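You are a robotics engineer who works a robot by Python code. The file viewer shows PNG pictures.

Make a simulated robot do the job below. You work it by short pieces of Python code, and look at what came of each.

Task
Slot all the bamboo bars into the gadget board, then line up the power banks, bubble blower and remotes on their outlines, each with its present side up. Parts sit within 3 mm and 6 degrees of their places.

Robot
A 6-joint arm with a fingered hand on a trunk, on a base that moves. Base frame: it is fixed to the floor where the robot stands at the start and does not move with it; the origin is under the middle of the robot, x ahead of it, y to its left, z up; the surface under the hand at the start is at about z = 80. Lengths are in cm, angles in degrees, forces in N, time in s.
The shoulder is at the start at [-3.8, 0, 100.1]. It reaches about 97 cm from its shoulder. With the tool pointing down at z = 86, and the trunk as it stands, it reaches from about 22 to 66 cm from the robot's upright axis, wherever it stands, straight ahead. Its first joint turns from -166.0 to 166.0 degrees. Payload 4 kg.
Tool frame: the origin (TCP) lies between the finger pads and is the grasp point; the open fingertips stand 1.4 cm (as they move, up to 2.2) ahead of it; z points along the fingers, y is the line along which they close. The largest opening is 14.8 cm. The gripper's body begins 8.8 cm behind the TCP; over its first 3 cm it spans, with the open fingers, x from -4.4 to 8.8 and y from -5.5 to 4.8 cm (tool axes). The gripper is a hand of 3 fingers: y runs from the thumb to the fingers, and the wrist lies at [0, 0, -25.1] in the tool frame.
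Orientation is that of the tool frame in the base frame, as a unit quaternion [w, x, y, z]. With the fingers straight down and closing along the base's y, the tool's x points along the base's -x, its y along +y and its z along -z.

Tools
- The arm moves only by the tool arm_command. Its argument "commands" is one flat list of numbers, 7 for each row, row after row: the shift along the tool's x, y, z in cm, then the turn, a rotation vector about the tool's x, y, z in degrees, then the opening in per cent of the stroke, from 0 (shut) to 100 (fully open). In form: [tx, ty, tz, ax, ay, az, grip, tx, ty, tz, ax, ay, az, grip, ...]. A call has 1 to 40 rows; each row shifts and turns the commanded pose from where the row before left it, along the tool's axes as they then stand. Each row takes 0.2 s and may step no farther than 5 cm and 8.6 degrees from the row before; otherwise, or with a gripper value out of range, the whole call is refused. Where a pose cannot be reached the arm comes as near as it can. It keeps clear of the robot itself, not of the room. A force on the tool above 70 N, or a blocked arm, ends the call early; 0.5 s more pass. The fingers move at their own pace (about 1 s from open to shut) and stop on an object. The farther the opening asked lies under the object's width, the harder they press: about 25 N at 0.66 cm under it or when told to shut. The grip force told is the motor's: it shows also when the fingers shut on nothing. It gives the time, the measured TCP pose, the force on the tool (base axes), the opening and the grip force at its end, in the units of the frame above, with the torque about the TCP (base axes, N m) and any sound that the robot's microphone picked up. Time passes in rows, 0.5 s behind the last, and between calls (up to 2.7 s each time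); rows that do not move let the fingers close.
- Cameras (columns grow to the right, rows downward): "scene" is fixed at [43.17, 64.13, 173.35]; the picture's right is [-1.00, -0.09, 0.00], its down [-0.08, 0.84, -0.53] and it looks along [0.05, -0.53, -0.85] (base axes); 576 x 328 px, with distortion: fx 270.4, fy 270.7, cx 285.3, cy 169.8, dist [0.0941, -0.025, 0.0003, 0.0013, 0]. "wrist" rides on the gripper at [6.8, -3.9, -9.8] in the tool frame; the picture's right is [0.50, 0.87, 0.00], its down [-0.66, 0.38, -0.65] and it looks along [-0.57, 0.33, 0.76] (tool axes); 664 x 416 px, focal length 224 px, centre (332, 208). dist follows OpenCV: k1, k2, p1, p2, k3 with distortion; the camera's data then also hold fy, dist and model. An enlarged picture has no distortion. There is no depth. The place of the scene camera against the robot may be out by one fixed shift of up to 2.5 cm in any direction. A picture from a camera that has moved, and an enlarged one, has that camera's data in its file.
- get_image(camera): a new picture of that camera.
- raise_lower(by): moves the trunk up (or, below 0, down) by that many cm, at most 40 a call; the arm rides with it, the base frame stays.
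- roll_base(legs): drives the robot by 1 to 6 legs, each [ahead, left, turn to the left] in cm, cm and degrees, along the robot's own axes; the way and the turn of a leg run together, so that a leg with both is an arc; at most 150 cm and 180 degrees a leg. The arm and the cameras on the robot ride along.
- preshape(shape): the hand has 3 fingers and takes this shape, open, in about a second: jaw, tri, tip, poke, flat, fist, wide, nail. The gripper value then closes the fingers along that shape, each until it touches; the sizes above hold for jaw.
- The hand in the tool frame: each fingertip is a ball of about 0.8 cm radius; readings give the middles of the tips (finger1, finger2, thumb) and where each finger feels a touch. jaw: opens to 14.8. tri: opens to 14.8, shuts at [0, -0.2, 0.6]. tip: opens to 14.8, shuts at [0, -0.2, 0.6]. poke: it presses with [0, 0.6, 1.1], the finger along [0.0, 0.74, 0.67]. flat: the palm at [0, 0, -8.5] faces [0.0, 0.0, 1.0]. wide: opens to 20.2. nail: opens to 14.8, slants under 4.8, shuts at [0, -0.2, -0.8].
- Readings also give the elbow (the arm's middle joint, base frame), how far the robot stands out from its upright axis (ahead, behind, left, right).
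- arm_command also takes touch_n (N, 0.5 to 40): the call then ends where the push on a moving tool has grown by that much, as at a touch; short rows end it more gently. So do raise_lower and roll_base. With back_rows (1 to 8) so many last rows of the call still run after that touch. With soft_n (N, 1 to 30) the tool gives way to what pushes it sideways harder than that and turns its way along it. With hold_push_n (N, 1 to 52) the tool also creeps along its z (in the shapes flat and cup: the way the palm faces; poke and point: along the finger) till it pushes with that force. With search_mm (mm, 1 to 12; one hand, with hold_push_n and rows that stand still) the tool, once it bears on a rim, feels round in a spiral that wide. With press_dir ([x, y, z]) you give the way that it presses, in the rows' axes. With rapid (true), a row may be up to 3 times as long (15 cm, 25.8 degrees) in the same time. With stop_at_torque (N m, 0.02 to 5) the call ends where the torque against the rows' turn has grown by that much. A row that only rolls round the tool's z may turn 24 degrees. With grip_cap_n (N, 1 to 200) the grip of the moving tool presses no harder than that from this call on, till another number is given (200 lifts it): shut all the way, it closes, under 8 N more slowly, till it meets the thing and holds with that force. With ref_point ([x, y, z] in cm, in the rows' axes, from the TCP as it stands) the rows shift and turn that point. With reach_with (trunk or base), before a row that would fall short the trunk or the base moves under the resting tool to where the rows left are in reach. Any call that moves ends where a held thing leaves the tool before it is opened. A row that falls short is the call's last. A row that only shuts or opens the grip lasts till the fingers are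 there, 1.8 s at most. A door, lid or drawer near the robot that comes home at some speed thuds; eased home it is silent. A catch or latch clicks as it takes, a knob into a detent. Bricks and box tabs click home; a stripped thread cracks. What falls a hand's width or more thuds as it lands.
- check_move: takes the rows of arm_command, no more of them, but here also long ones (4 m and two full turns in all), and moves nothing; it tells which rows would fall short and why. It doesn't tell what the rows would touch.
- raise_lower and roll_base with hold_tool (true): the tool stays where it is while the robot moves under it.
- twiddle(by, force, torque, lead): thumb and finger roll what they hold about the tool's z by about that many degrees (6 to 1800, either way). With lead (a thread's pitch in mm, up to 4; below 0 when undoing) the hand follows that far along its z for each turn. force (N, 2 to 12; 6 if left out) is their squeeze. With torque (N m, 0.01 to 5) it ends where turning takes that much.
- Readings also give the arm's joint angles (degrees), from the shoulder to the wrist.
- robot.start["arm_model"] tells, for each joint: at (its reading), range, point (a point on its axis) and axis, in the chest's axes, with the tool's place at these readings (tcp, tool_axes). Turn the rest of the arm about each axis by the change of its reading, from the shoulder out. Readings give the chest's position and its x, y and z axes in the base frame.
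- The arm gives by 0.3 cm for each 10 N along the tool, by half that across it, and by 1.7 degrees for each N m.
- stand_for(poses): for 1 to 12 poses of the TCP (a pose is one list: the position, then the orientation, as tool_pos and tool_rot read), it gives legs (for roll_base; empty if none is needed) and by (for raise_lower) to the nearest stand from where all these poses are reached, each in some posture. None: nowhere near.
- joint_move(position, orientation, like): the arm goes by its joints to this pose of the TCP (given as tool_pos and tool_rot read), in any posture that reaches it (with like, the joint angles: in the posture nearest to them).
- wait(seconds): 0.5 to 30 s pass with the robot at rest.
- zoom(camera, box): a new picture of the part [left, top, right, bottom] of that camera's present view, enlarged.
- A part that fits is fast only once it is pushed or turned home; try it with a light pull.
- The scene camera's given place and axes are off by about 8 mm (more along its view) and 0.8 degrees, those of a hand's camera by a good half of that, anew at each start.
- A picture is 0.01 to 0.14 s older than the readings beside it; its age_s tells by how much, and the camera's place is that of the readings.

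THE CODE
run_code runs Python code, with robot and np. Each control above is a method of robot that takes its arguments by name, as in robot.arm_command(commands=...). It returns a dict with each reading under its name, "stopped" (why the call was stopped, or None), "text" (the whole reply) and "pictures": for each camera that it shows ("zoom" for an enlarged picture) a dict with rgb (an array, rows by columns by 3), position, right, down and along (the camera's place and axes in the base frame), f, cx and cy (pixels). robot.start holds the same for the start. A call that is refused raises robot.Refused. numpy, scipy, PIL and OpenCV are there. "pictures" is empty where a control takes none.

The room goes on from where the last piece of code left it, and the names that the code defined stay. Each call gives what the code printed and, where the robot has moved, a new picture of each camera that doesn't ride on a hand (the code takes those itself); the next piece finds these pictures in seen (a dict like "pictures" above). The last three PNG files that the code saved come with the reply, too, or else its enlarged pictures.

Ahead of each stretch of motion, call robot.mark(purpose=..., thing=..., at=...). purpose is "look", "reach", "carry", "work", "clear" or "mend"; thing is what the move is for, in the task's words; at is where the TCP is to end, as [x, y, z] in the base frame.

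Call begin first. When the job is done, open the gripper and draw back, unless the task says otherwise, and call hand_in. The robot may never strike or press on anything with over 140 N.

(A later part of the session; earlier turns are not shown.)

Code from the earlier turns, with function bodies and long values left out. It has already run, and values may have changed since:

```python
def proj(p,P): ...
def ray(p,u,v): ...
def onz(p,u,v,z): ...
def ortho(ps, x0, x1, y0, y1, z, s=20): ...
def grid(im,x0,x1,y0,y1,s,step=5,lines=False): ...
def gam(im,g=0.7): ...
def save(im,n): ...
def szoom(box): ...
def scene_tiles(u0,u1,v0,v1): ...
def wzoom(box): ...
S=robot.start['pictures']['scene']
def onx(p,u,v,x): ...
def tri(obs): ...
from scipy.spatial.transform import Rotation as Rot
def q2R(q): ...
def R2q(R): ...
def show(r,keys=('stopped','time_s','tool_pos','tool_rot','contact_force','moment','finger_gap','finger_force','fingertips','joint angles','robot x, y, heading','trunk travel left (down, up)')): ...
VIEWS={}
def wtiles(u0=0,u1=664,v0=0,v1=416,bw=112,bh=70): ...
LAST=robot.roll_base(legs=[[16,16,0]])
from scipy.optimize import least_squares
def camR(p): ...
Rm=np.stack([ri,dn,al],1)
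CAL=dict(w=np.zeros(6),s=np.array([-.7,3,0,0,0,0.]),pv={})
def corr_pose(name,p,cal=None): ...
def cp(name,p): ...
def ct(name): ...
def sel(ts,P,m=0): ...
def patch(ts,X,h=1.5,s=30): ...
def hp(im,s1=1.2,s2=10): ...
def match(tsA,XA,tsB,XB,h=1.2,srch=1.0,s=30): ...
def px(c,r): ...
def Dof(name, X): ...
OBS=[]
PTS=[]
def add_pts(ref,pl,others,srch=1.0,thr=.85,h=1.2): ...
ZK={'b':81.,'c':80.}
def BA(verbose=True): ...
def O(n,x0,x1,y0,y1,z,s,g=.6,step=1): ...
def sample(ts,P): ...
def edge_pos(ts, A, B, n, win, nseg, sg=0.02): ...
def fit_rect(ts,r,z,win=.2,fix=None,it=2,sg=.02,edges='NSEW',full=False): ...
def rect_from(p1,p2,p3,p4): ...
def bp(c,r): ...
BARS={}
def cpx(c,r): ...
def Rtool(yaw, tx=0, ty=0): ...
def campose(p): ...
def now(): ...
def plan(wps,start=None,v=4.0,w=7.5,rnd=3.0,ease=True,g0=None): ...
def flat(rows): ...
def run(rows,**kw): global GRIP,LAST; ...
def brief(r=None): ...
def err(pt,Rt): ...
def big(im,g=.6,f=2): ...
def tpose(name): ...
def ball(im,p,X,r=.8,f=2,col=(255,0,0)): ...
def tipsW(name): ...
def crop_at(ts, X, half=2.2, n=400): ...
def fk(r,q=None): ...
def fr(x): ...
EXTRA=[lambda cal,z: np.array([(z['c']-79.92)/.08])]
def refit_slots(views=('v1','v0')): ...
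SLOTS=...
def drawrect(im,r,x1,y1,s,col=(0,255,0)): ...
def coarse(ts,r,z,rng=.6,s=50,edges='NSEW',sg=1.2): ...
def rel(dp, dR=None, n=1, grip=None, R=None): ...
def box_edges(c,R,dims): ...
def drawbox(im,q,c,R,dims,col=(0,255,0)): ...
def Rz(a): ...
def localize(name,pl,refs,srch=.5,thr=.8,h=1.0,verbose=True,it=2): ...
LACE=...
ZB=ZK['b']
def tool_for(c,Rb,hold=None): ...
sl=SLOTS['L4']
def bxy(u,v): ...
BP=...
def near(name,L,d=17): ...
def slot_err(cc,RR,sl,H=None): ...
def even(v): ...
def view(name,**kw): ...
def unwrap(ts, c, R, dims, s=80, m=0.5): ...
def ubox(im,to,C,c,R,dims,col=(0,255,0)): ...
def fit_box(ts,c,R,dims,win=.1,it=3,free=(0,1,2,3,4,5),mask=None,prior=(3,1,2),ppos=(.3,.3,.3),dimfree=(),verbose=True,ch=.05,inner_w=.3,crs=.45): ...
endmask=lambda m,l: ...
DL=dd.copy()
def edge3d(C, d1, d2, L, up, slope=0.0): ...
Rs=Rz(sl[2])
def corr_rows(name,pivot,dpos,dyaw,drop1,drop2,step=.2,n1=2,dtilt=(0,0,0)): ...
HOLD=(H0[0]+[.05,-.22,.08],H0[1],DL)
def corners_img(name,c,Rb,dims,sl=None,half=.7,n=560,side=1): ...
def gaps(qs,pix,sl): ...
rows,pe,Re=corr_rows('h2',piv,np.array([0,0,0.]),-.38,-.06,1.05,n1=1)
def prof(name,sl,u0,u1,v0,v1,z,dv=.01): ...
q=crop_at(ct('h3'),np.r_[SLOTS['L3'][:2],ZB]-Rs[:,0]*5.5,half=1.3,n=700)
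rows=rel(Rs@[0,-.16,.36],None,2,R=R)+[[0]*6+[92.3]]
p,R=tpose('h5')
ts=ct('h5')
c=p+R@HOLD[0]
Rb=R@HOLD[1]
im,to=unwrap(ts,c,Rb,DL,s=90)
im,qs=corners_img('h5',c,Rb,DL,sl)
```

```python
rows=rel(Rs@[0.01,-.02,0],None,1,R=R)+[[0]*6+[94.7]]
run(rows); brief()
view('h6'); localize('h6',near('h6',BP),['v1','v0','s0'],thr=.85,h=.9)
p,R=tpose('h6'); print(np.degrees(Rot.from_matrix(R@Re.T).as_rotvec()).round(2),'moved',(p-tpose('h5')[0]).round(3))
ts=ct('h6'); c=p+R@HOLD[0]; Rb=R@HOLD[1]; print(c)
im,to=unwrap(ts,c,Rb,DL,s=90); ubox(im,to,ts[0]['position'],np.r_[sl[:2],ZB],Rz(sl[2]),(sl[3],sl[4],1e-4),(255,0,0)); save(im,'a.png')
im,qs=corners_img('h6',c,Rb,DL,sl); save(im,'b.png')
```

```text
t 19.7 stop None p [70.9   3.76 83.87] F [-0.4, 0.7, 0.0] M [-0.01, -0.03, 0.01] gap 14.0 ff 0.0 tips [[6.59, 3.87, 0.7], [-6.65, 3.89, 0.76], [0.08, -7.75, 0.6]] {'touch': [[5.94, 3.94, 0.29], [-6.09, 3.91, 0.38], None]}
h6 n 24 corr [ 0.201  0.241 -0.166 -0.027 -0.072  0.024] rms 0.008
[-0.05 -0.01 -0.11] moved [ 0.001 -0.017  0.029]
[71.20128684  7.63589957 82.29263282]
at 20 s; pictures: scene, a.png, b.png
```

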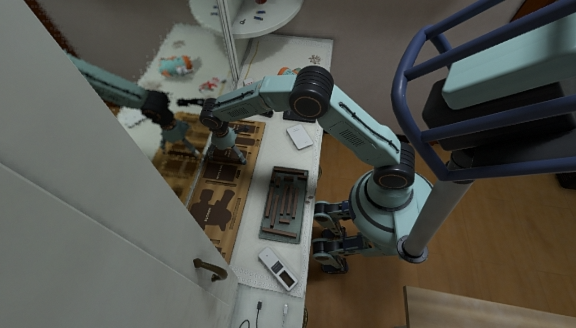

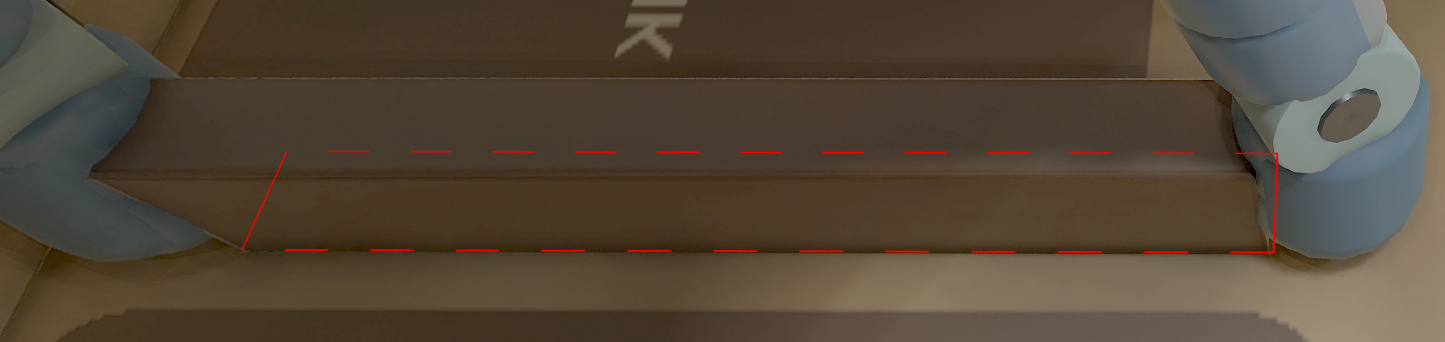

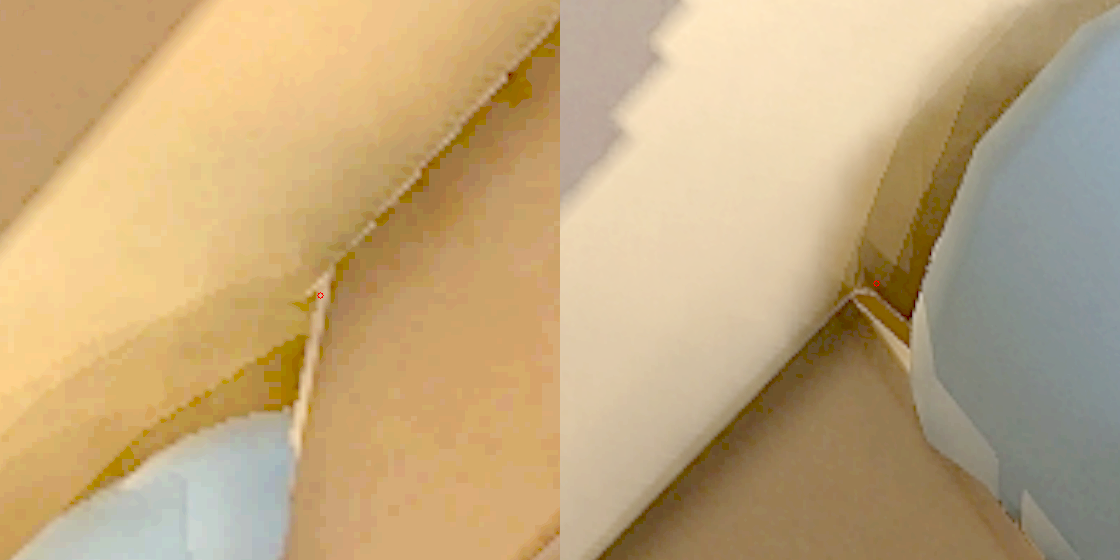

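```python
robot.mark(purpose='clear',thing='long bamboo bar',at=(p+[0,0,3]).round(1).tolist())
rows=[[0]*6+[100]]+rel([0,0,3],None,3,100,R=R)
run(rows); brief()
view('h7'); localize('h7',near('h7',BP),['v1','v0','s0'],thr=.85,h=.9)
ts=ct('h7'); c=np.r_[sl[:2],ZB-.77+1.06]
cc,RR,dd=fit_box(ts,c,Rz(sl[2]+180),DL,mask=lambda m,l: m[2]>ZB+.1,prior=(2,1,1),ppos=(.05,.05,.5),ch=.035,crs=0,inner_w=1,win=.2)
print('bottom vs slot',[a.round(3) for a in slot_err(cc,RR,sl,dd[2])])
im,to=unwrap(ts,cc,RR,DL,s=90); ubox(im,to,ts[0]['position'],cc,RR,DL); ubox(im,to,ts[0]['position'],np.r_[sl[:2],ZB],Rz(sl[2]),(sl[3],sl[4],1e-4),(255,0,0)); save(im,'a.png')
uv,_=proj(cp('s0',S),cc); sz=szoom([int(uv[0])-48,int(uv[1])-27,int(uv[0])+48,int(uv[1])+27]); save(big(sz['rgb'],.5),'b.png')
```

```text
t 21.2 stop None p [70.87  3.83 86.86] F [-0.2, 0.0, 0.0] M [-0.03, 0.04, -0.01] gap 14.68 ff 0.1 tips [[6.64, 4.09, 0.76], [-6.65, 3.91, 0.72], [0.01, -8.15, 0.59]] {'touch': [[5.93, 4.02, -0.43], [-5.94, 4.02, -0.49], None]}
h7 n 21 corr [ 0.204  0.124 -0.134  0.078 -0.078  0.052] rms 0.008
edges {(0, -1, 1): '1/7', (0, 1, 1): '3/8', (1, -1, 1): '2/2', (2, 1, -1): '3/3'}
bottom vs slot [array([ 0.11 , -0.065, -0.723]), array([ 0.304,  0.362, -0.717])]
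at 21 s; pictures: scene, a.png, b.png
```

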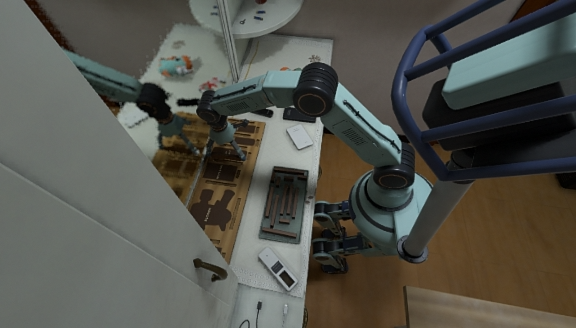

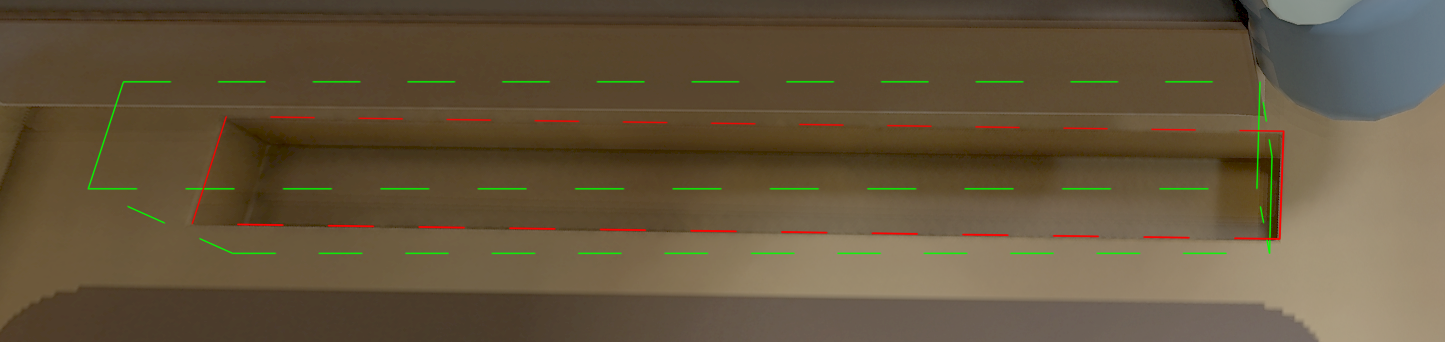

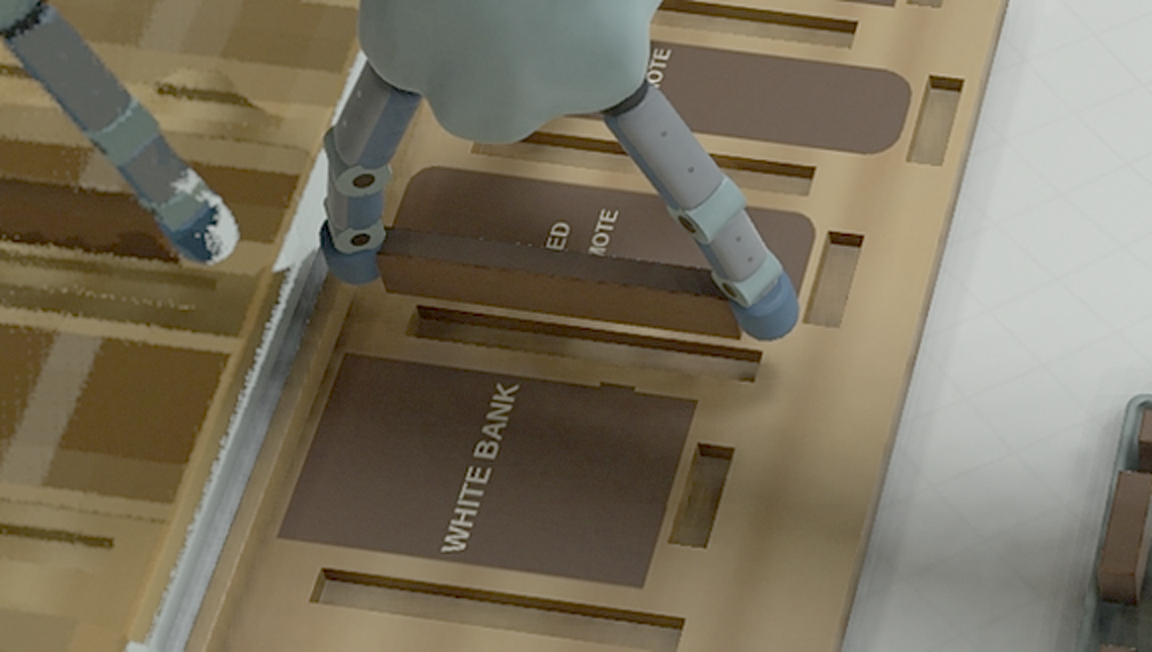

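```python
save(big(VIEWS['h7']['full']['rgb']),'c.png')
p,R=tpose('h7'); ts=ct('h7'); c=p+R@HOLD[0]; Rb=R@HOLD[1]
ims=[]
for n in('h5','h6','h7'):
    p_,R_=tpose(n); im,to=unwrap(ct(n),p_+R_@HOLD[0],R_@HOLD[1],DL,s=90); ubox(im,to,ct(n)[0]['position'],p_+R_@HOLD[0],R_@HOLD[1],DL); ims.append(im)
save(np.vstack(ims),'a.png')
print(LAST['text'])
```

```text
time_s: 21.2
tool_pos: [70.99, 3.85, 86.82]
tool_rot: [-0.003, 0.033, 0.997, -0.068]
contact_force: [-0.2, 0.0, 0.0]
moment: [-0.03, 0.04, -0.01]
finger_gap: 14.68
finger_force: 0.1
shape: jaw
fingertips: [[6.64, 4.09, 0.76], [-6.65, 3.91, 0.72], [0.01, -8.15, 0.59]]
touch: [[5.93, 4.02, -0.43], [-5.94, 4.02, -0.49], -]
joint angles: [9.2, 30.2, 0.0, 78.5, -6.9, 59.7, -91.6]
elbow: [39.82, 12.6, 125.69]
joints allow a turn about the tool's z of: [260.0, -80.0]
trunk travel left (down, up): [-15.0, 16.7]
robot x, y, heading: [16.21, 15.99, -0.3]
stands out: [63.0, 31.6, 35.7, 26.0]
chest position: [9.41, 16.05, 100.55]
chest axes: [[0.9806, 0.0009, -0.1961], [-0.0009, 1.0, 0.0], [0.1961, 0.0002, 0.9806]]
at 21 s; pictures: c.png, a.png
```

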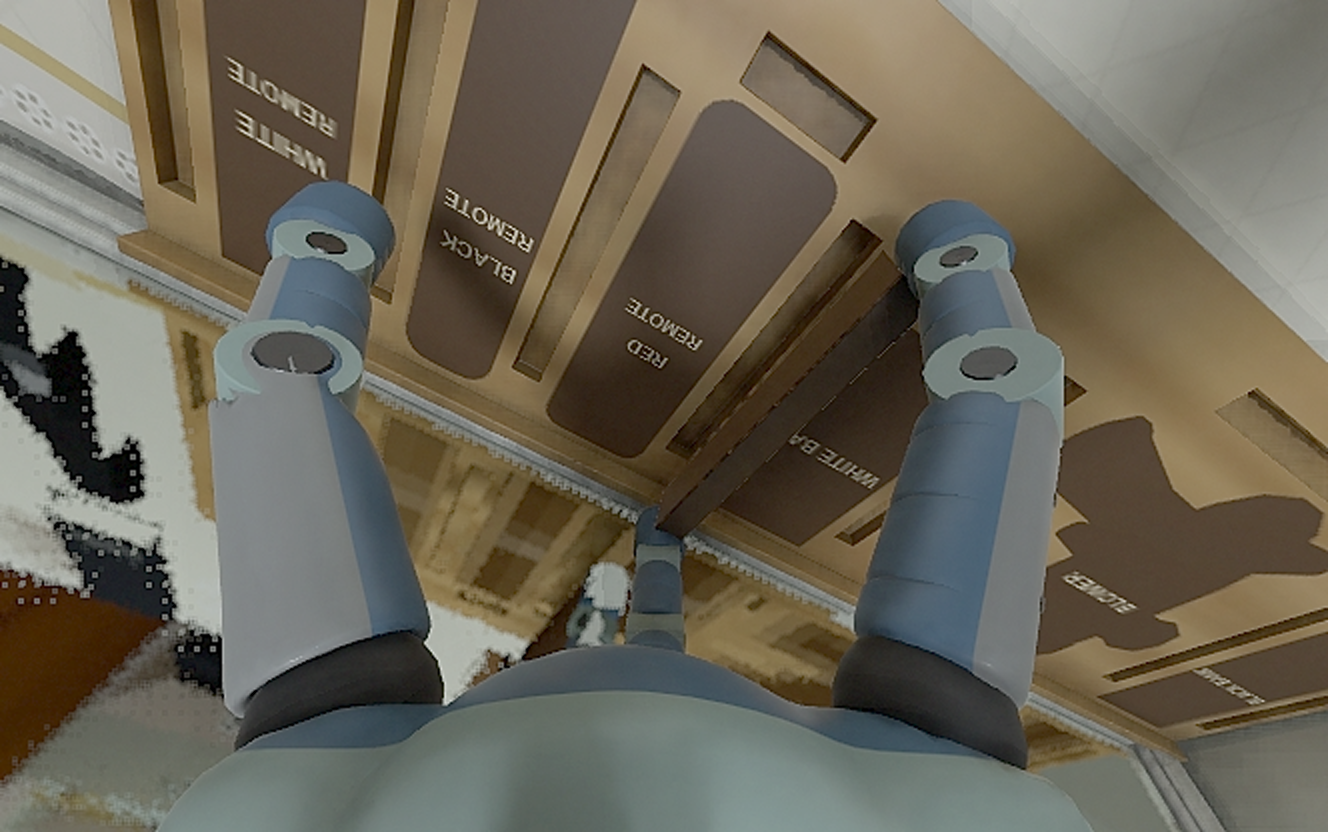

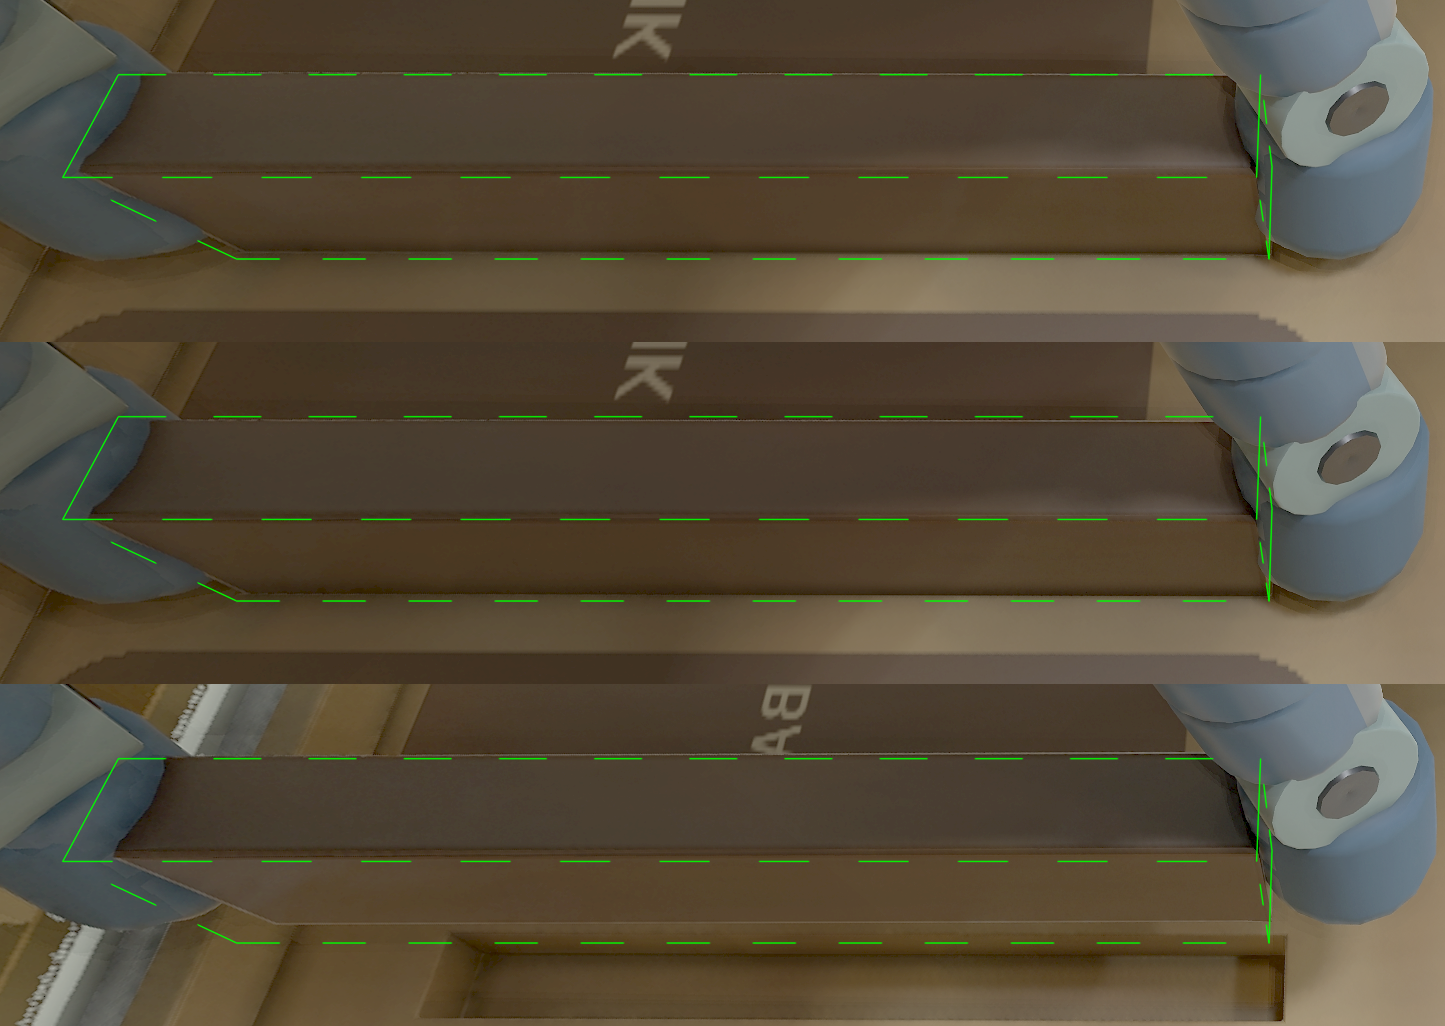

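```python
p,R=tpose('h7'); ts=ct('h7'); c=p+R@(HOLD[0]+[0,.3,.25]); Rb=R@HOLD[1]
im,qs=corners_img('h7',c,Rb,DL,None); save(im,'b.png')
cc,RR,dd=fit_box(ts,c,Rb@Rot.from_euler('x',-4,degrees=True).as_matrix(),DL,mask=endmask,prior=(10,1,2),ch=.035,crs=0.2,inner_w=1,win=.12)
print('in hand',(R.T@(cc-p)).round(3),[a.round(3) for a in slot_err(cc,RR,sl,dd[2])])
im,to=unwrap(ts,cc,RR,DL,s=90); ubox(im,to,ts[0]['position'],cc,RR,DL); save(im,'a.png')
```

```text
edges {(0, -1, 1): '17/18', (0, 1, -1): '15/18', (0, 1, 1): '14/18', (1, 1, -1): '1/4', (2, -1, 1): '2/2', (2, 1, -1): '1/2'}
in hand [0.164 4.064 1.054] [array([-0.041,  0.147,  2.896]), array([4.648, 0.814, 0.03 ])]
at 21 s; pictures: b.png, a.png
```

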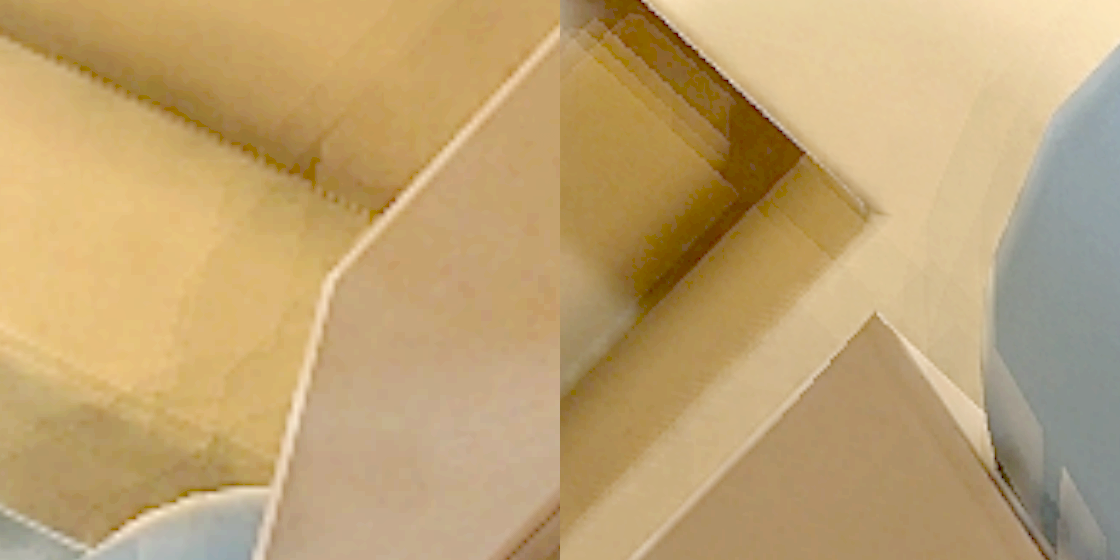

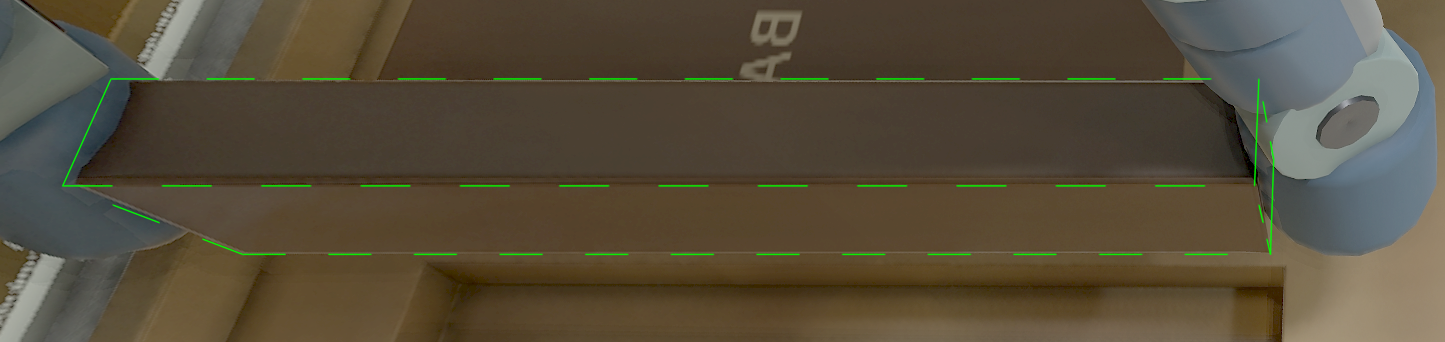

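```python
P1,P2=edge3d(ts[0]['position'],ray(qs[0],327.5,274.5),ray(qs[1],316.5,313.5),12.02,Rb[:,2])
e=[Rs.T@(P-np.r_[sl[:2],ZB]) for P in(P1,P2)]; print(np.round(e,3),(R.T@(P1-p)).round(3),(R.T@(P2-p)).round(3))
m=np.mean(e,0); dy=-np.degrees((e[0][1]-e[1][1])/12)
rows,pe,Re=corr_rows('h7',(P1+P2)/2,Rs@[0.02-m[0],-.615-m[1],0],dy,m[2]-.35,1.0,n1=4,dtilt=-4.6*Rs[:,0])
robot.mark(purpose='mend',thing='long bamboo bar',at=pe.round(1).tolist())
run(rows,touch_n=2.5); brief()
view('h8'); localize('h8',near('h8',BP),['v1','v0','s0'],thr=.85,h=.9)
p8,R8=tpose('h8'); print('track',(p8-pe).round(3),np.degrees(Rot.from_matrix(R8@Re.T).as_rotvec()).round(2))
HOLD=(R.T@(cc-p),R.T@RR,DL); ts=ct('h8'); c=p8+R8@HOLD[0]; Rb=R8@HOLD[1]; print(c, [(Rs.T@(p8+R8@R.T@(P-p)-np.r_[sl[:2],ZB])).round(3) for P in(P1,P2)])
im,to=unwrap(ts,c,Rb,DL,s=90); ubox(im,to,ts[0]['position'],np.r_[sl[:2],ZB],Rz(sl[2]),(sl[3],sl[4],1e-4),(255,0,0)); save(im,'a.png')
im,qs=corners_img('h8',c,Rb,DL,sl); save(im,'b.png')
```

```text
[[ 5.979 -0.438  2.737]
 [-6.041 -0.332  2.694]] [-5.843  3.76   2.323] [6.177 3.822 2.362]
t 23.6 stop stopped in row 9: the force on the tool changed by as much as was asked; the commanded pose now lies on the row's line, as far along as the tool got p [70.93  3.71 84.16] F [0.2, -0.4, 0.9] M [0.04, -0.09, 0.0] gap 14.8 ff 0.1 tips [[7.17, 4.14, 0.53], [-7.1, 4.11, 0.69], [0.01, -8.15, 0.59]] {'touch': [None, [-7.37, 4.76, 1.22], None]}
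h8 n 22 corr [ 0.185  0.19  -0.271 -0.06  -0.149  0.099] rms 0.007
track [-0.029 -0.08   0.26 ] [ 0.26  0.13 -0.03]
[71.19402416  7.6551677  82.01791711] [array([ 6.   , -0.684, -0.367]), array([-6.02 , -0.682, -0.385])]
at 24 s; pictures: scene, a.png, b.png
```

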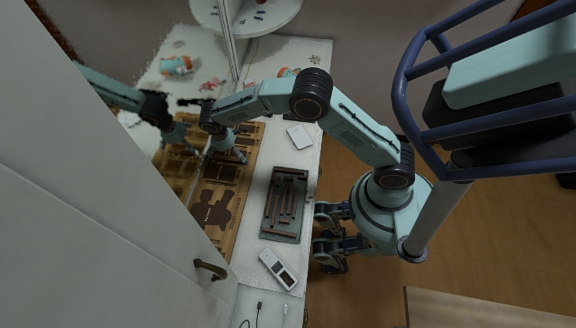

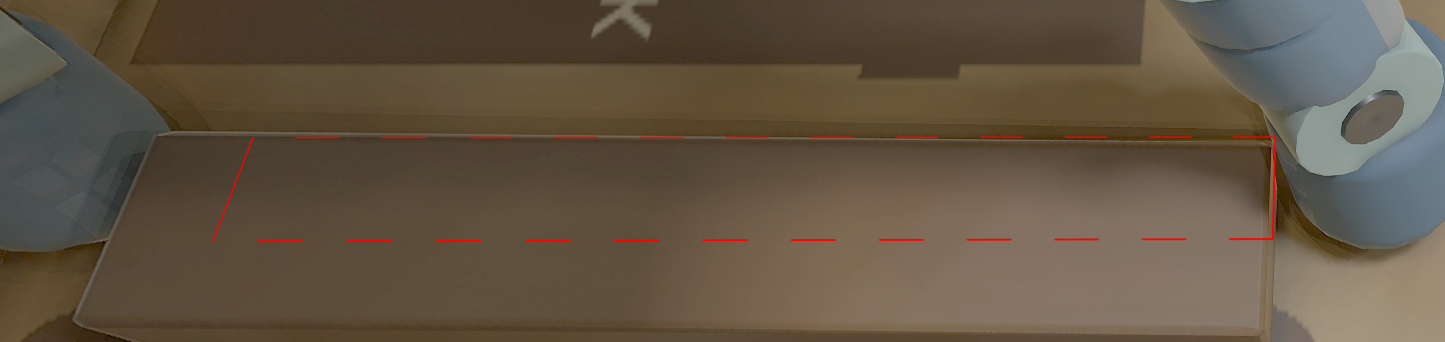

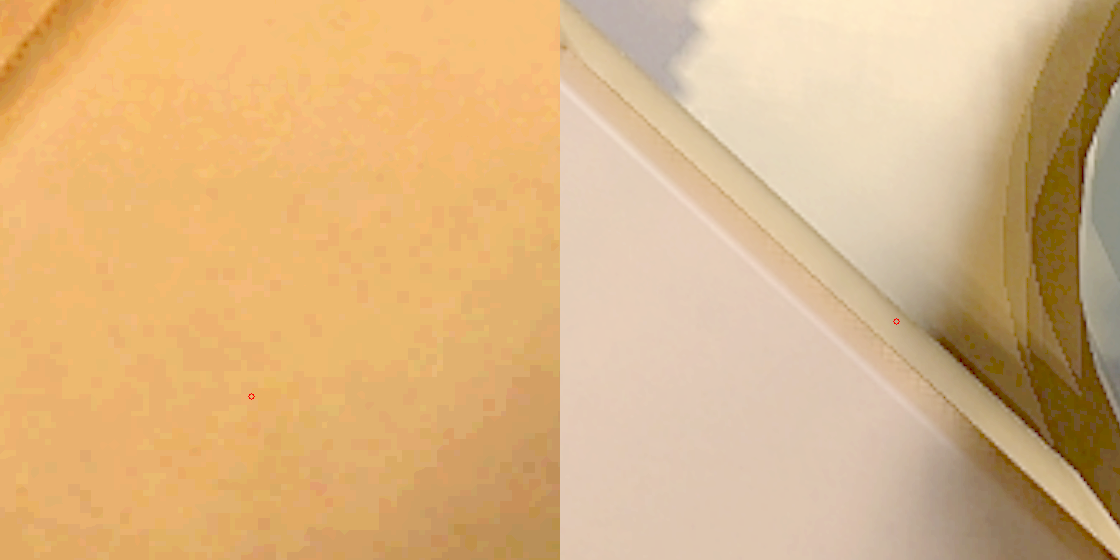

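```python
save(big(VIEWS['h8']['full']['rgb']),'c.png')
uv,_=proj(cp('s0',S),np.r_[sl[:2],ZB]); sz=szoom([int(uv[0])-48,int(uv[1])-27,int(uv[0])+48,int(uv[1])+27]); save(big(sz['rgb'],.5),'b.png')
save(O('h8',62,80,1,13,ZB+1.2,55,g=.5),'a.png')
print(LAST['text'])
```

```text
time_s: 23.6
tool_pos: [70.9, 3.58, 84.1]
tool_rot: [-0.005, 0.03, 0.994, -0.106]
contact_force: [0.2, -0.4, 0.9]
moment: [0.04, -0.09, 0.0]
finger_gap: 14.8
finger_force: 0.1
shape: jaw
fingertips: [[7.17, 4.14, 0.53], [-7.1, 4.11, 0.69], [0.01, -8.15, 0.59]]
touch: [-, [-7.37, 4.76, 1.22], -]
joint angles: [7.3, 32.3, 0.0, 80.2, -12.9, 56.4, -86.5]
elbow: [40.69, 13.12, 124.73]
joints allow a turn about the tool's z of: [250.0, -80.0]
trunk travel left (down, up): [-15.0, 16.7]
robot x, y, heading: [16.21, 15.99, -0.3]
stands out: [63.3, 31.6, 35.7, 26.0]
chest position: [9.39, 16.05, 100.55]
chest axes: [[0.9806, 0.0008, -0.1959], [-0.0009, 1.0, 0.0], [0.1959, 0.0002, 0.9806]]
stopped in row 9: the force on the tool changed by as much as was asked; the commanded pose now lies on the row's line, as far along as the tool got
at 24 s; pictures: c.png, b.png, a.png
```

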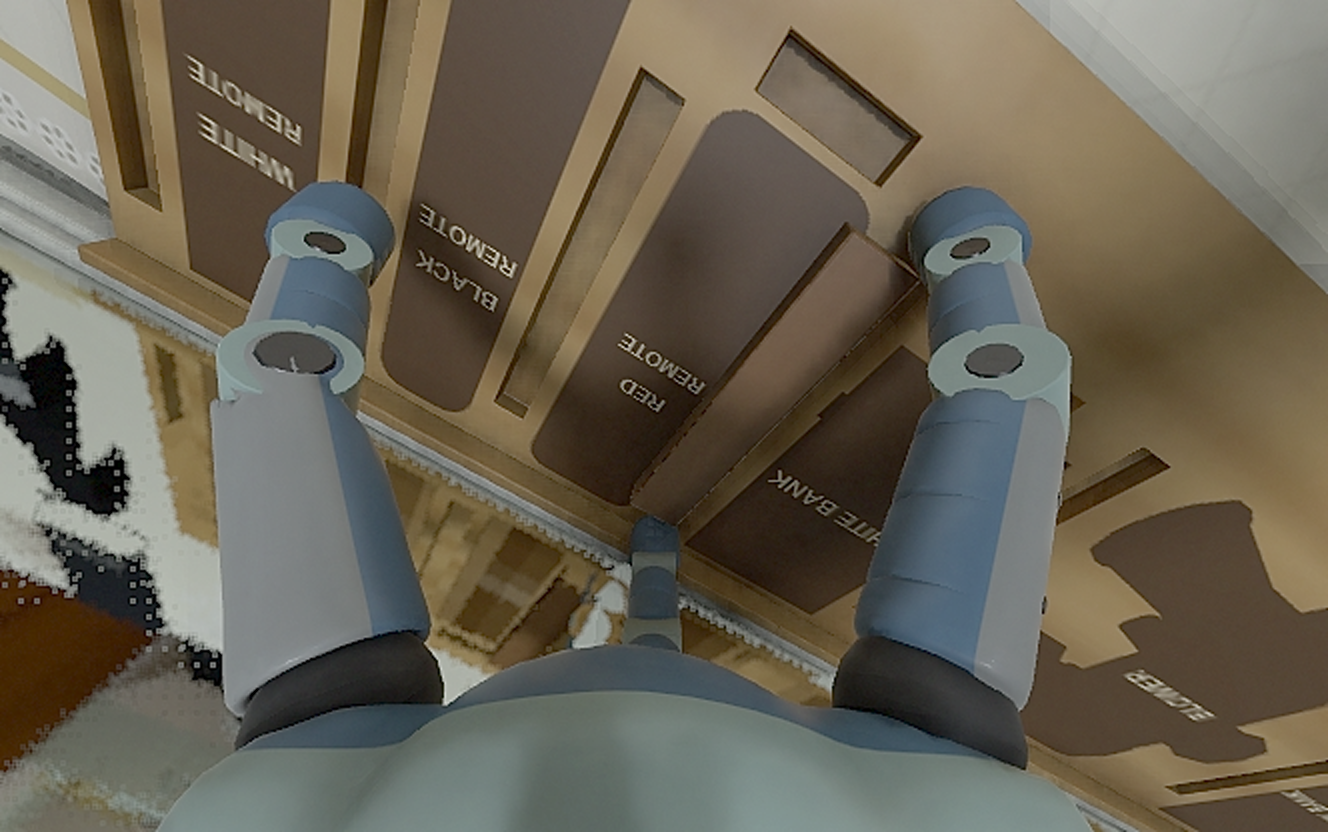

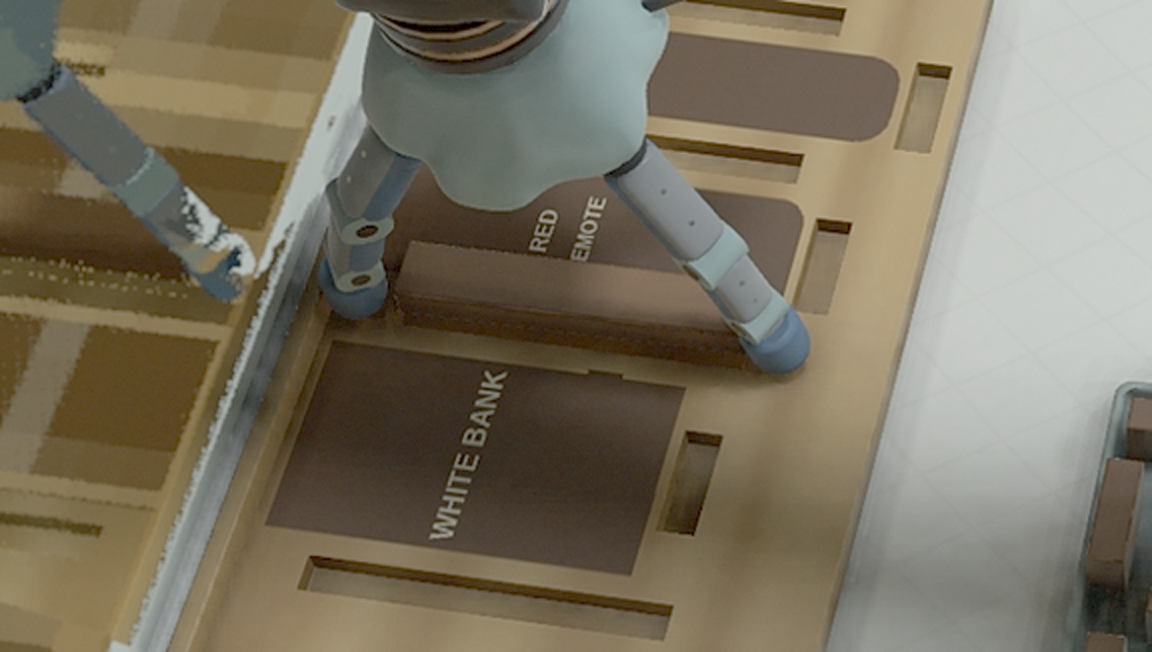

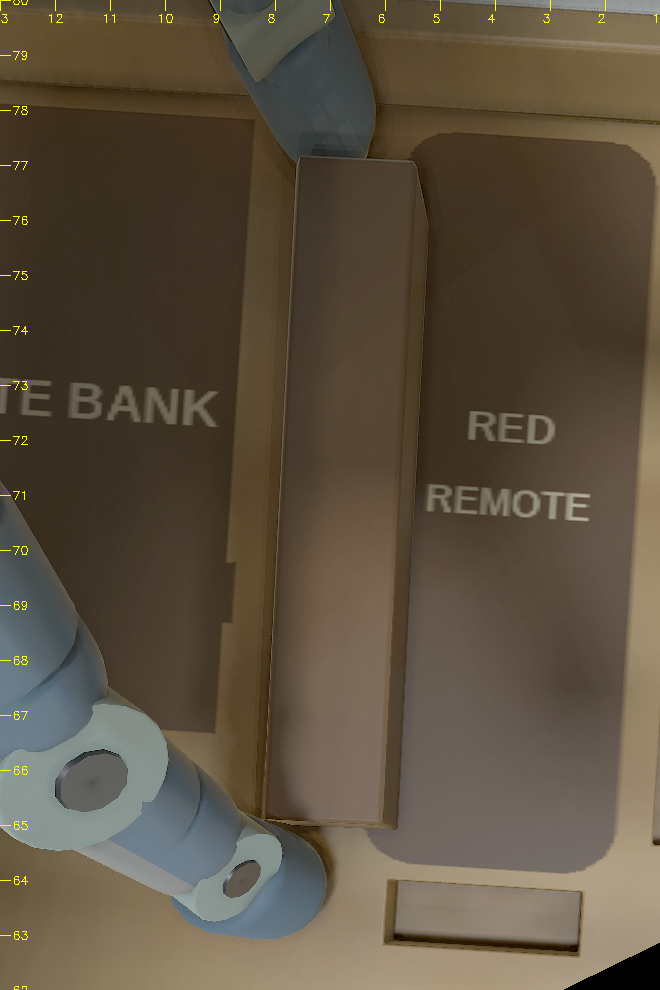

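```python
for n in('h1','h7','h8'):
    add_pts('v1',[('b',X) for X in near(n,BP)],[n,'v0','s0'],.25,.88,.9)
add_pts('v2',[('c',X) for X in LACE],['g1','s0'],.25,.85,1.0)
old=np.array([p_[1] for p_ in PTS]); ZB_old=ZB
import inspect
src_sig=(.035,.08)
def BA2(ppos=.09,prot=.1):
    global least_squares
    names=sorted({n for _,n,_ in OBS if not n.startswith('s')}); ks=sorted(ZK); alln=sorted({n for _,n,_ in OBS})
    oi=np.array([o[0] for o in OBS]); on=np.array([alln.index(o[1]) for o in OBS]); od=np.array([o[2] for o in OBS])
    ki=np.array([ks.index(p[0]) for p in PTS]); sig=np.array([.0002 if o[1].startswith('s') else .0003 for o in OBS])
    def unpack(x): return dict(w=x[:6],s=x[6:12],pv={n:x[12+6*i:18+6*i] for i,n in enumerate(names)}),x[12+6*len(names):]
    def geo(x):
        cal,z=unpack(x); P=[corr_pose(n,VIEWS[n]['full'],cal) for n in alln]
        C=np.array([p[0] for p in P])[on]; R=np.array([p[1] for p in P])[on]
        d=np.einsum('nij,nj->ni',R,np.c_[od,np.ones(len(od))]); t=(z[ki[oi]]-C[:,2])/d[:,2]; X=C+d*t[:,None]
        if 'w' not in fixed: fixed['w']=1/(sig*t*np.linalg.norm(d,axis=1)/np.abs(d[:,2])+.008)
        wgt=fixed['w']; M=np.stack([np.bincount(oi,wgt**2*X[:,k],len(PTS))/np.maximum(np.bincount(oi,wgt**2,len(PTS)),1e-9) for k in range(3)],1)
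        return X,M,wgt
    fixed={}
    def f(x):
        cal,z=unpack(x); X,M,wgt=geo(x); e=((X-M[oi])[:,:2]*wgt[:,None]).ravel(); e=np.sign(e)*np.sqrt(8*(np.sqrt(1+e*e/4)-1))
        pr=[cal['w'][:3]/.6,cal['w'][3:]/.4,cal['s'][:3]/2,cal['s'][3:]/.6]+[np.r_[v[:3]/ppos,v[3:]/prot] for v in cal['pv'].values()]
        return np.concatenate([e]+pr+[g_(cal,dict(zip(ks,z))) for g_ in EXTRA])
    x0=np.concatenate([CAL['w'],CAL['s']]+[CAL['pv'].get(n,np.zeros(6)) for n in names]+[[ZK[k] for k in ks]])
    s=least_squares(f,x0); cal,z=unpack(s.x); CAL['w']=cal['w']; CAL['s']=cal['s']; CAL['pv'].update(cal['pv']); ZK.update(dict(zip(ks,z)))
    X,M,wgt=geo(s.x)
    for i in range(len(PTS)): PTS[i][1]=M[i]
    sd=np.sqrt(np.diag(np.linalg.inv(s.jac.T@s.jac)))
    print('w',cal['w'].round(3),'tool',(Rm@cal['w'][:3]).round(3),'sd',sd[:6].round(3)); print('s',cal['s'].round(3)); print({k:round(v,3) for k,v in ZK.items()})
    e=np.linalg.norm((X-M[oi])[:,:2],axis=1)
    for j,n in enumerate(alln): print(n,(on==j).sum(),'med',np.median(e[on==j]).round(3),'max',e[on==j].max().round(3),cal['pv'].get(n,np.zeros(0)).round(3))
p8n,R8n=campose(VIEWS['h8']['full']); Xt=p8n+R8n@[-7.37,4.76,1.22]; C8=np.array(VIEWS['h8']['full']['position'])
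def touch_con(cal,z):
    e=cal['pv']['h8']; X=C8+e[:3]+Rot.from_rotvec(np.radians(e[3:])).as_matrix()@(Xt-C8); return np.array([(X[2]-z['b']-.0)/.05])
EXTRA=[touch_con]
BA2()
new=np.array([p_[1] for p_ in PTS]); A=np.c_[old[:,:2]-[60,15],np.ones(len(old))]; Mx=np.linalg.lstsq(A,(new-old)[:,:2],rcond=None)[0]; print(Mx.round(4))
```

```text
{'h1': 18, 'v0': 22, 's0': 27}
{'h7': 16, 'v0': 21, 's0': 26}
{'h8': 16, 'v0': 23, 's0': 28}
{'g1': 9, 's0': 12}
w [ 0.308  0.351 -0.581 -0.244  0.02  -0.145] tool [ 0.253  0.21  -0.669] sd [0.071 0.066 0.064 0.051 0.09  0.111]
s [-0.534  2.412  0.237  0.29   0.119 -0.267]
{'b': np.float64(81.851), 'c': np.float64(80.561)}
g1 9 med 0.004 max 0.008 [-0.048  0.023 -0.029  0.015  0.012 -0.068]
h1 18 med 0.006 max 0.023 [ 0.129 -0.017 -0.003 -0.012  0.019  0.033]
h7 16 med 0.004 max 0.01 [-0.037 -0.     0.021  0.067 -0.029  0.013]
h8 16 med 0.005 max 0.016 [-0.05   0.036 -0.081 -0.081 -0.063  0.064]
s0 142 med 0.01 max 0.036 []
v0 116 med 0.006 max 0.062 [ 0.052  0.119  0.024  0.016  0.038 -0.051]
v1 135 med 0.004 max 0.054 [-0.097 -0.146  0.004  0.002 -0.04   0.01 ]
v2 31 med 0.003 max 0.044 [ 0.05  -0.02   0.064  0.058 -0.022  0.014]
[[-0.0075 -0.0031]
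 [ 0.0033 -0.0074]
 [-0.0522 -0.0914]]
at 24 s; pictures: none, as the robot has not moved
```

```python
def mapxy(xy): xy=np.asarray(xy,float)[:2]; return xy+np.r_[xy-[60,15],1]@Mx
ZB=ZK['b']; ZC=ZK['c']
BP=[np.r_[mapxy(X),ZB] for X in BP]; LACE=[np.r_[mapxy(X),ZC] for X in LACE]
for k in SLOTS: SLOTS[k][:2]=mapxy(SLOTS[k]); SLOTS[k][2]-=.18; SLOTS[k][3]*=.9925; SLOTS[k][4]=1.3
for k in BARS: BARS[k][:2]=mapxy(BARS[k]); BARS[k][2]-=.18
for k in SLOTS:
    o=[]
    for n in('v1','v0','s0','h7'):
        r,q=fit_rect(ct(n),SLOTS[k],ZB,.1)
        if min(q.values())>=.6 and abs(r[4]-1.3)<.05 and abs(r[3]-SLOTS[k][3])<.08: o.append(r)
    print(k,len(o),np.mean(o,0).round(3) if o else None,np.std(o,0).round(3) if o else None)
    if o: SLOTS[k][:2]=np.mean(o,0)[:2]
ZT=ZB+1.2
for k in('F','G','H','s2'):
  for n in('v2','v0','s0'):
    b_=BARS[k]; c2,R2,d2=fit_box(ct(n),[b_[0],b_[1],ZT-1.05],Rz(b_[2]),(12.0 if k[0]!='s' else 3.8,1.2,2.1),free=(0,1,5),dimfree=(0,2),verbose=False,crs=0,ch=.035,inner_w=1)
    print(k,n,c2.round(3),Rot.from_matrix(R2).as_euler('ZYX',degrees=True)[0].round(2),d2.round(3),'top',(c2[2]+d2[2]/2).round(2))
r,q=fit_rect(ct('h8'),[71.05,6.8,-3.1,12.0,2.1],ZB+1.2,.2); print(r,q)
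im=O('h8',62,80,1,13,ZB+1.2,55,g=.5); drawrect(im,r,80,13,55); save(im,'a.png')
```

```text
L1 2 [ 69.604 -13.931  -3.764  12.058   1.304] [0.013 0.006 0.004 0.013 0.001]
L2 1 [70.072 -6.666 -3.776 12.049  1.292] [0. 0. 0. 0. 0.]
L3 4 [ 7.0538e+01 -5.5000e-02 -3.7970e+00  1.2060e+01  1.2970e+00] [0.016 0.026 0.043 0.012 0.019]
L4 4 [71.053  7.716 -3.796 12.059  1.295] [0.016 0.022 0.02  0.018 0.02 ]
L5 3 [71.744 18.087 -3.862 12.051  1.295] [0.018 0.034 0.016 0.02  0.009]
L6 2 [73.187 40.    -3.865 12.041  1.278] [0.009 0.007 0.002 0.016 0.01 ]
L7 1 [73.86  49.978 -3.878 12.061  1.302] [0. 0. 0. 0. 0.]
L8 3 [63.937 29.635 86.187 12.078  1.3  ] [0.009 0.035 0.013 0.006 0.002]
S1 3 [61.694 -9.744 86.282  3.872  1.276] [0.005 0.015 0.038 0.029 0.01 ]
S2 3 [60.648 -2.704 86.29   3.889  1.293] [0.005 0.025 0.04  0.017 0.008]
S3 3 [63.116  4.341 86.201  3.884  1.298] [0.004 0.023 0.029 0.02  0.007]
S4 3 [66.012 13.255 86.187  3.878  1.285] [0.011 0.013 0.074 0.019 0.007]
S5 2 [65.158 45.552 86.099  3.86   1.278] [0.008 0.004 0.013 0.02  0.01 ]
F v2 [41.117 24.975 82.001] 86.01 [12.077  1.2    1.924] top 82.96
F v0 [41.115 25.054 82.001] 86.04 [12.066  1.2    1.985] top 82.99
F s0 [41.004 24.996 82.001] 85.59 [12.041  1.2    1.954] top 82.98
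G v2 [48.324 35.317 82.001] -7.01 [11.997  1.2    2.099] top 83.05
G v0 [48.373 35.293 82.001] -7.02 [11.896  1.2    2.082] top 83.04
G s0 [48.35  35.34  82.001] -6.97 [11.98   1.2    2.163] top 83.08
H v2 [46.75  10.164 82.001] -3.26 [11.977  1.2    2.094] top 83.05
H v0 [46.758 10.118 82.001] -3.48 [11.986  1.2    2.084] top 83.04
H s0 [46.772 10.13  82.001] -3.49 [11.983  1.2    2.023] top 83.01
s2 v2 [46.661 13.591 82.001] -2.22 [3.783 1.2   2.191] top 83.1
s2 v0 [46.707 13.492 82.001] -2.21 [3.814 1.2   2.073] top 83.04
s2 s0 [46.715 13.496 82.001] -2.22 [3.762 1.2   2.053] top 83.03
[70.89018139  6.75213139 -3.29890966 12.06062521  2.16444713] {'N': 1.0, 'S': 0.7, 'E': 0.7, 'W': 0.9}
at 24 s; pictures: a.png
```

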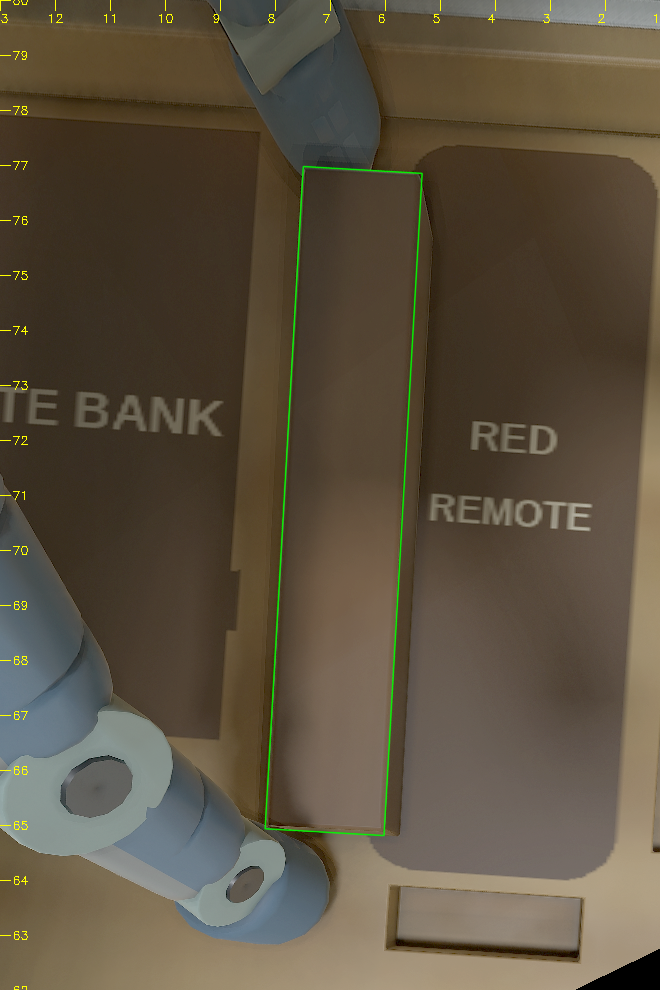

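```python
for k in SLOTS: SLOTS[k][2]=-3.82 if SLOTS[k][2]<0 else 86.18; SLOTS[k][3]=12.06 if k[0]=='L' else 3.88
DL=np.array([11.97,1.21,2.11]); DS=np.array([3.78,1.21,2.11]); HB=2.11; ZT=83.05
sl=SLOTS['L4']; Rs=Rz(sl[2])
PIN=np.array([0,3.85,.55])
p,R=tpose('h8')
Rp=Rtool(176.7,0); pin=np.array([70.83,6.22,ZB+.95]); pp=pin-Rp@PIN
Rq=Rtool(176.18,80); pq=np.r_[sl[:2],ZB+1.25]-Rq@PIN
wps=[(pp+[0,0,2],Rp,100)]+[(pin+[0,0,3]-Rtool(176.5,a)@PIN,Rtool(176.5,a),100) for a in(20,40,60,80)]+[(pq,Rq,100)]
rows,D=plan(wps,start=(p,R),ease=False); r=robot.check_move(commands=flat(rows)); print(len(rows),r['text']); print([k for k in r])
def ik(pt,Rt,r=None,q0=None):
    r=r or LAST; q0=np.array(r['joint angles'] if q0 is None else q0,float); idx=[0,1,3,4,5,6]
    def f(y):
        q=q0.copy(); q[idx]=y; p_,R_,_,_=fk(r,q); return np.r_[p_-pt,np.degrees(Rot.from_matrix(R_@Rt.T).as_rotvec())*.5]
    s=least_squares(f,q0[idx]); q=q0.copy(); q[idx]=s.x; return q,np.abs(s.fun).max()
q=None
for w_ in wps:
    q,e=ik(w_[0],w_[1],q0=q); _,_,pts_,axs=fk(LAST,q); print(q.round(0),round(e,2),'elbow',pts_[3].round(0),'wrist',pts_[5].round(1),axs[5].round(2))
```

```text
14 every row is in reach
fingertips at the last pose, as now bent (base frame): [[64.0, 8.1, 82.8], [78.2, 7.2, 82.8], [70.9, 5.6, 94.9]]
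['stopped', 'text', 'every row is in reach', 'fingertips at the last pose, as now bent (base frame)', 'pictures']
[  14.   32.    0.   78.    3.   59. -102.] 0.0 elbow [ 40.  11. 125.] wrist [ 70.6   2.4 110.4] [0.26 0.96 0.  ]
[  5.  30.   0.  80. -22.  60. -80.] 0.0 elbow [ 40.  14. 126.] wrist [ 71.1  11.4 111.2] [-0.12  0.93 -0.34]
[ -4.  33.   0.  80. -44.  69. -61.] 0.0 elbow [ 41.  18. 124.] wrist [ 71.7  19.7 107.9] [-0.44  0.7  -0.56]
[-10.  40.   0.  78. -60.  82. -49.] 0.0 elbow [ 43.  21. 121.] wrist [ 72.1  26.4 101.9] [-0.63  0.42 -0.66]
[-14.  49.   0.  74. -73.  97. -43.] 0.0 elbow [ 46.  23. 115.] wrist [72.3 30.7 94. ] [-0.72  0.16 -0.67]
[-15.  53.   0.  71. -72.  98. -42.] 0.0 elbow [ 47.  24. 113.] wrist [72.7 32.2 91.3] [-0.74  0.17 -0.66]
at 24 s; pictures: scene
```

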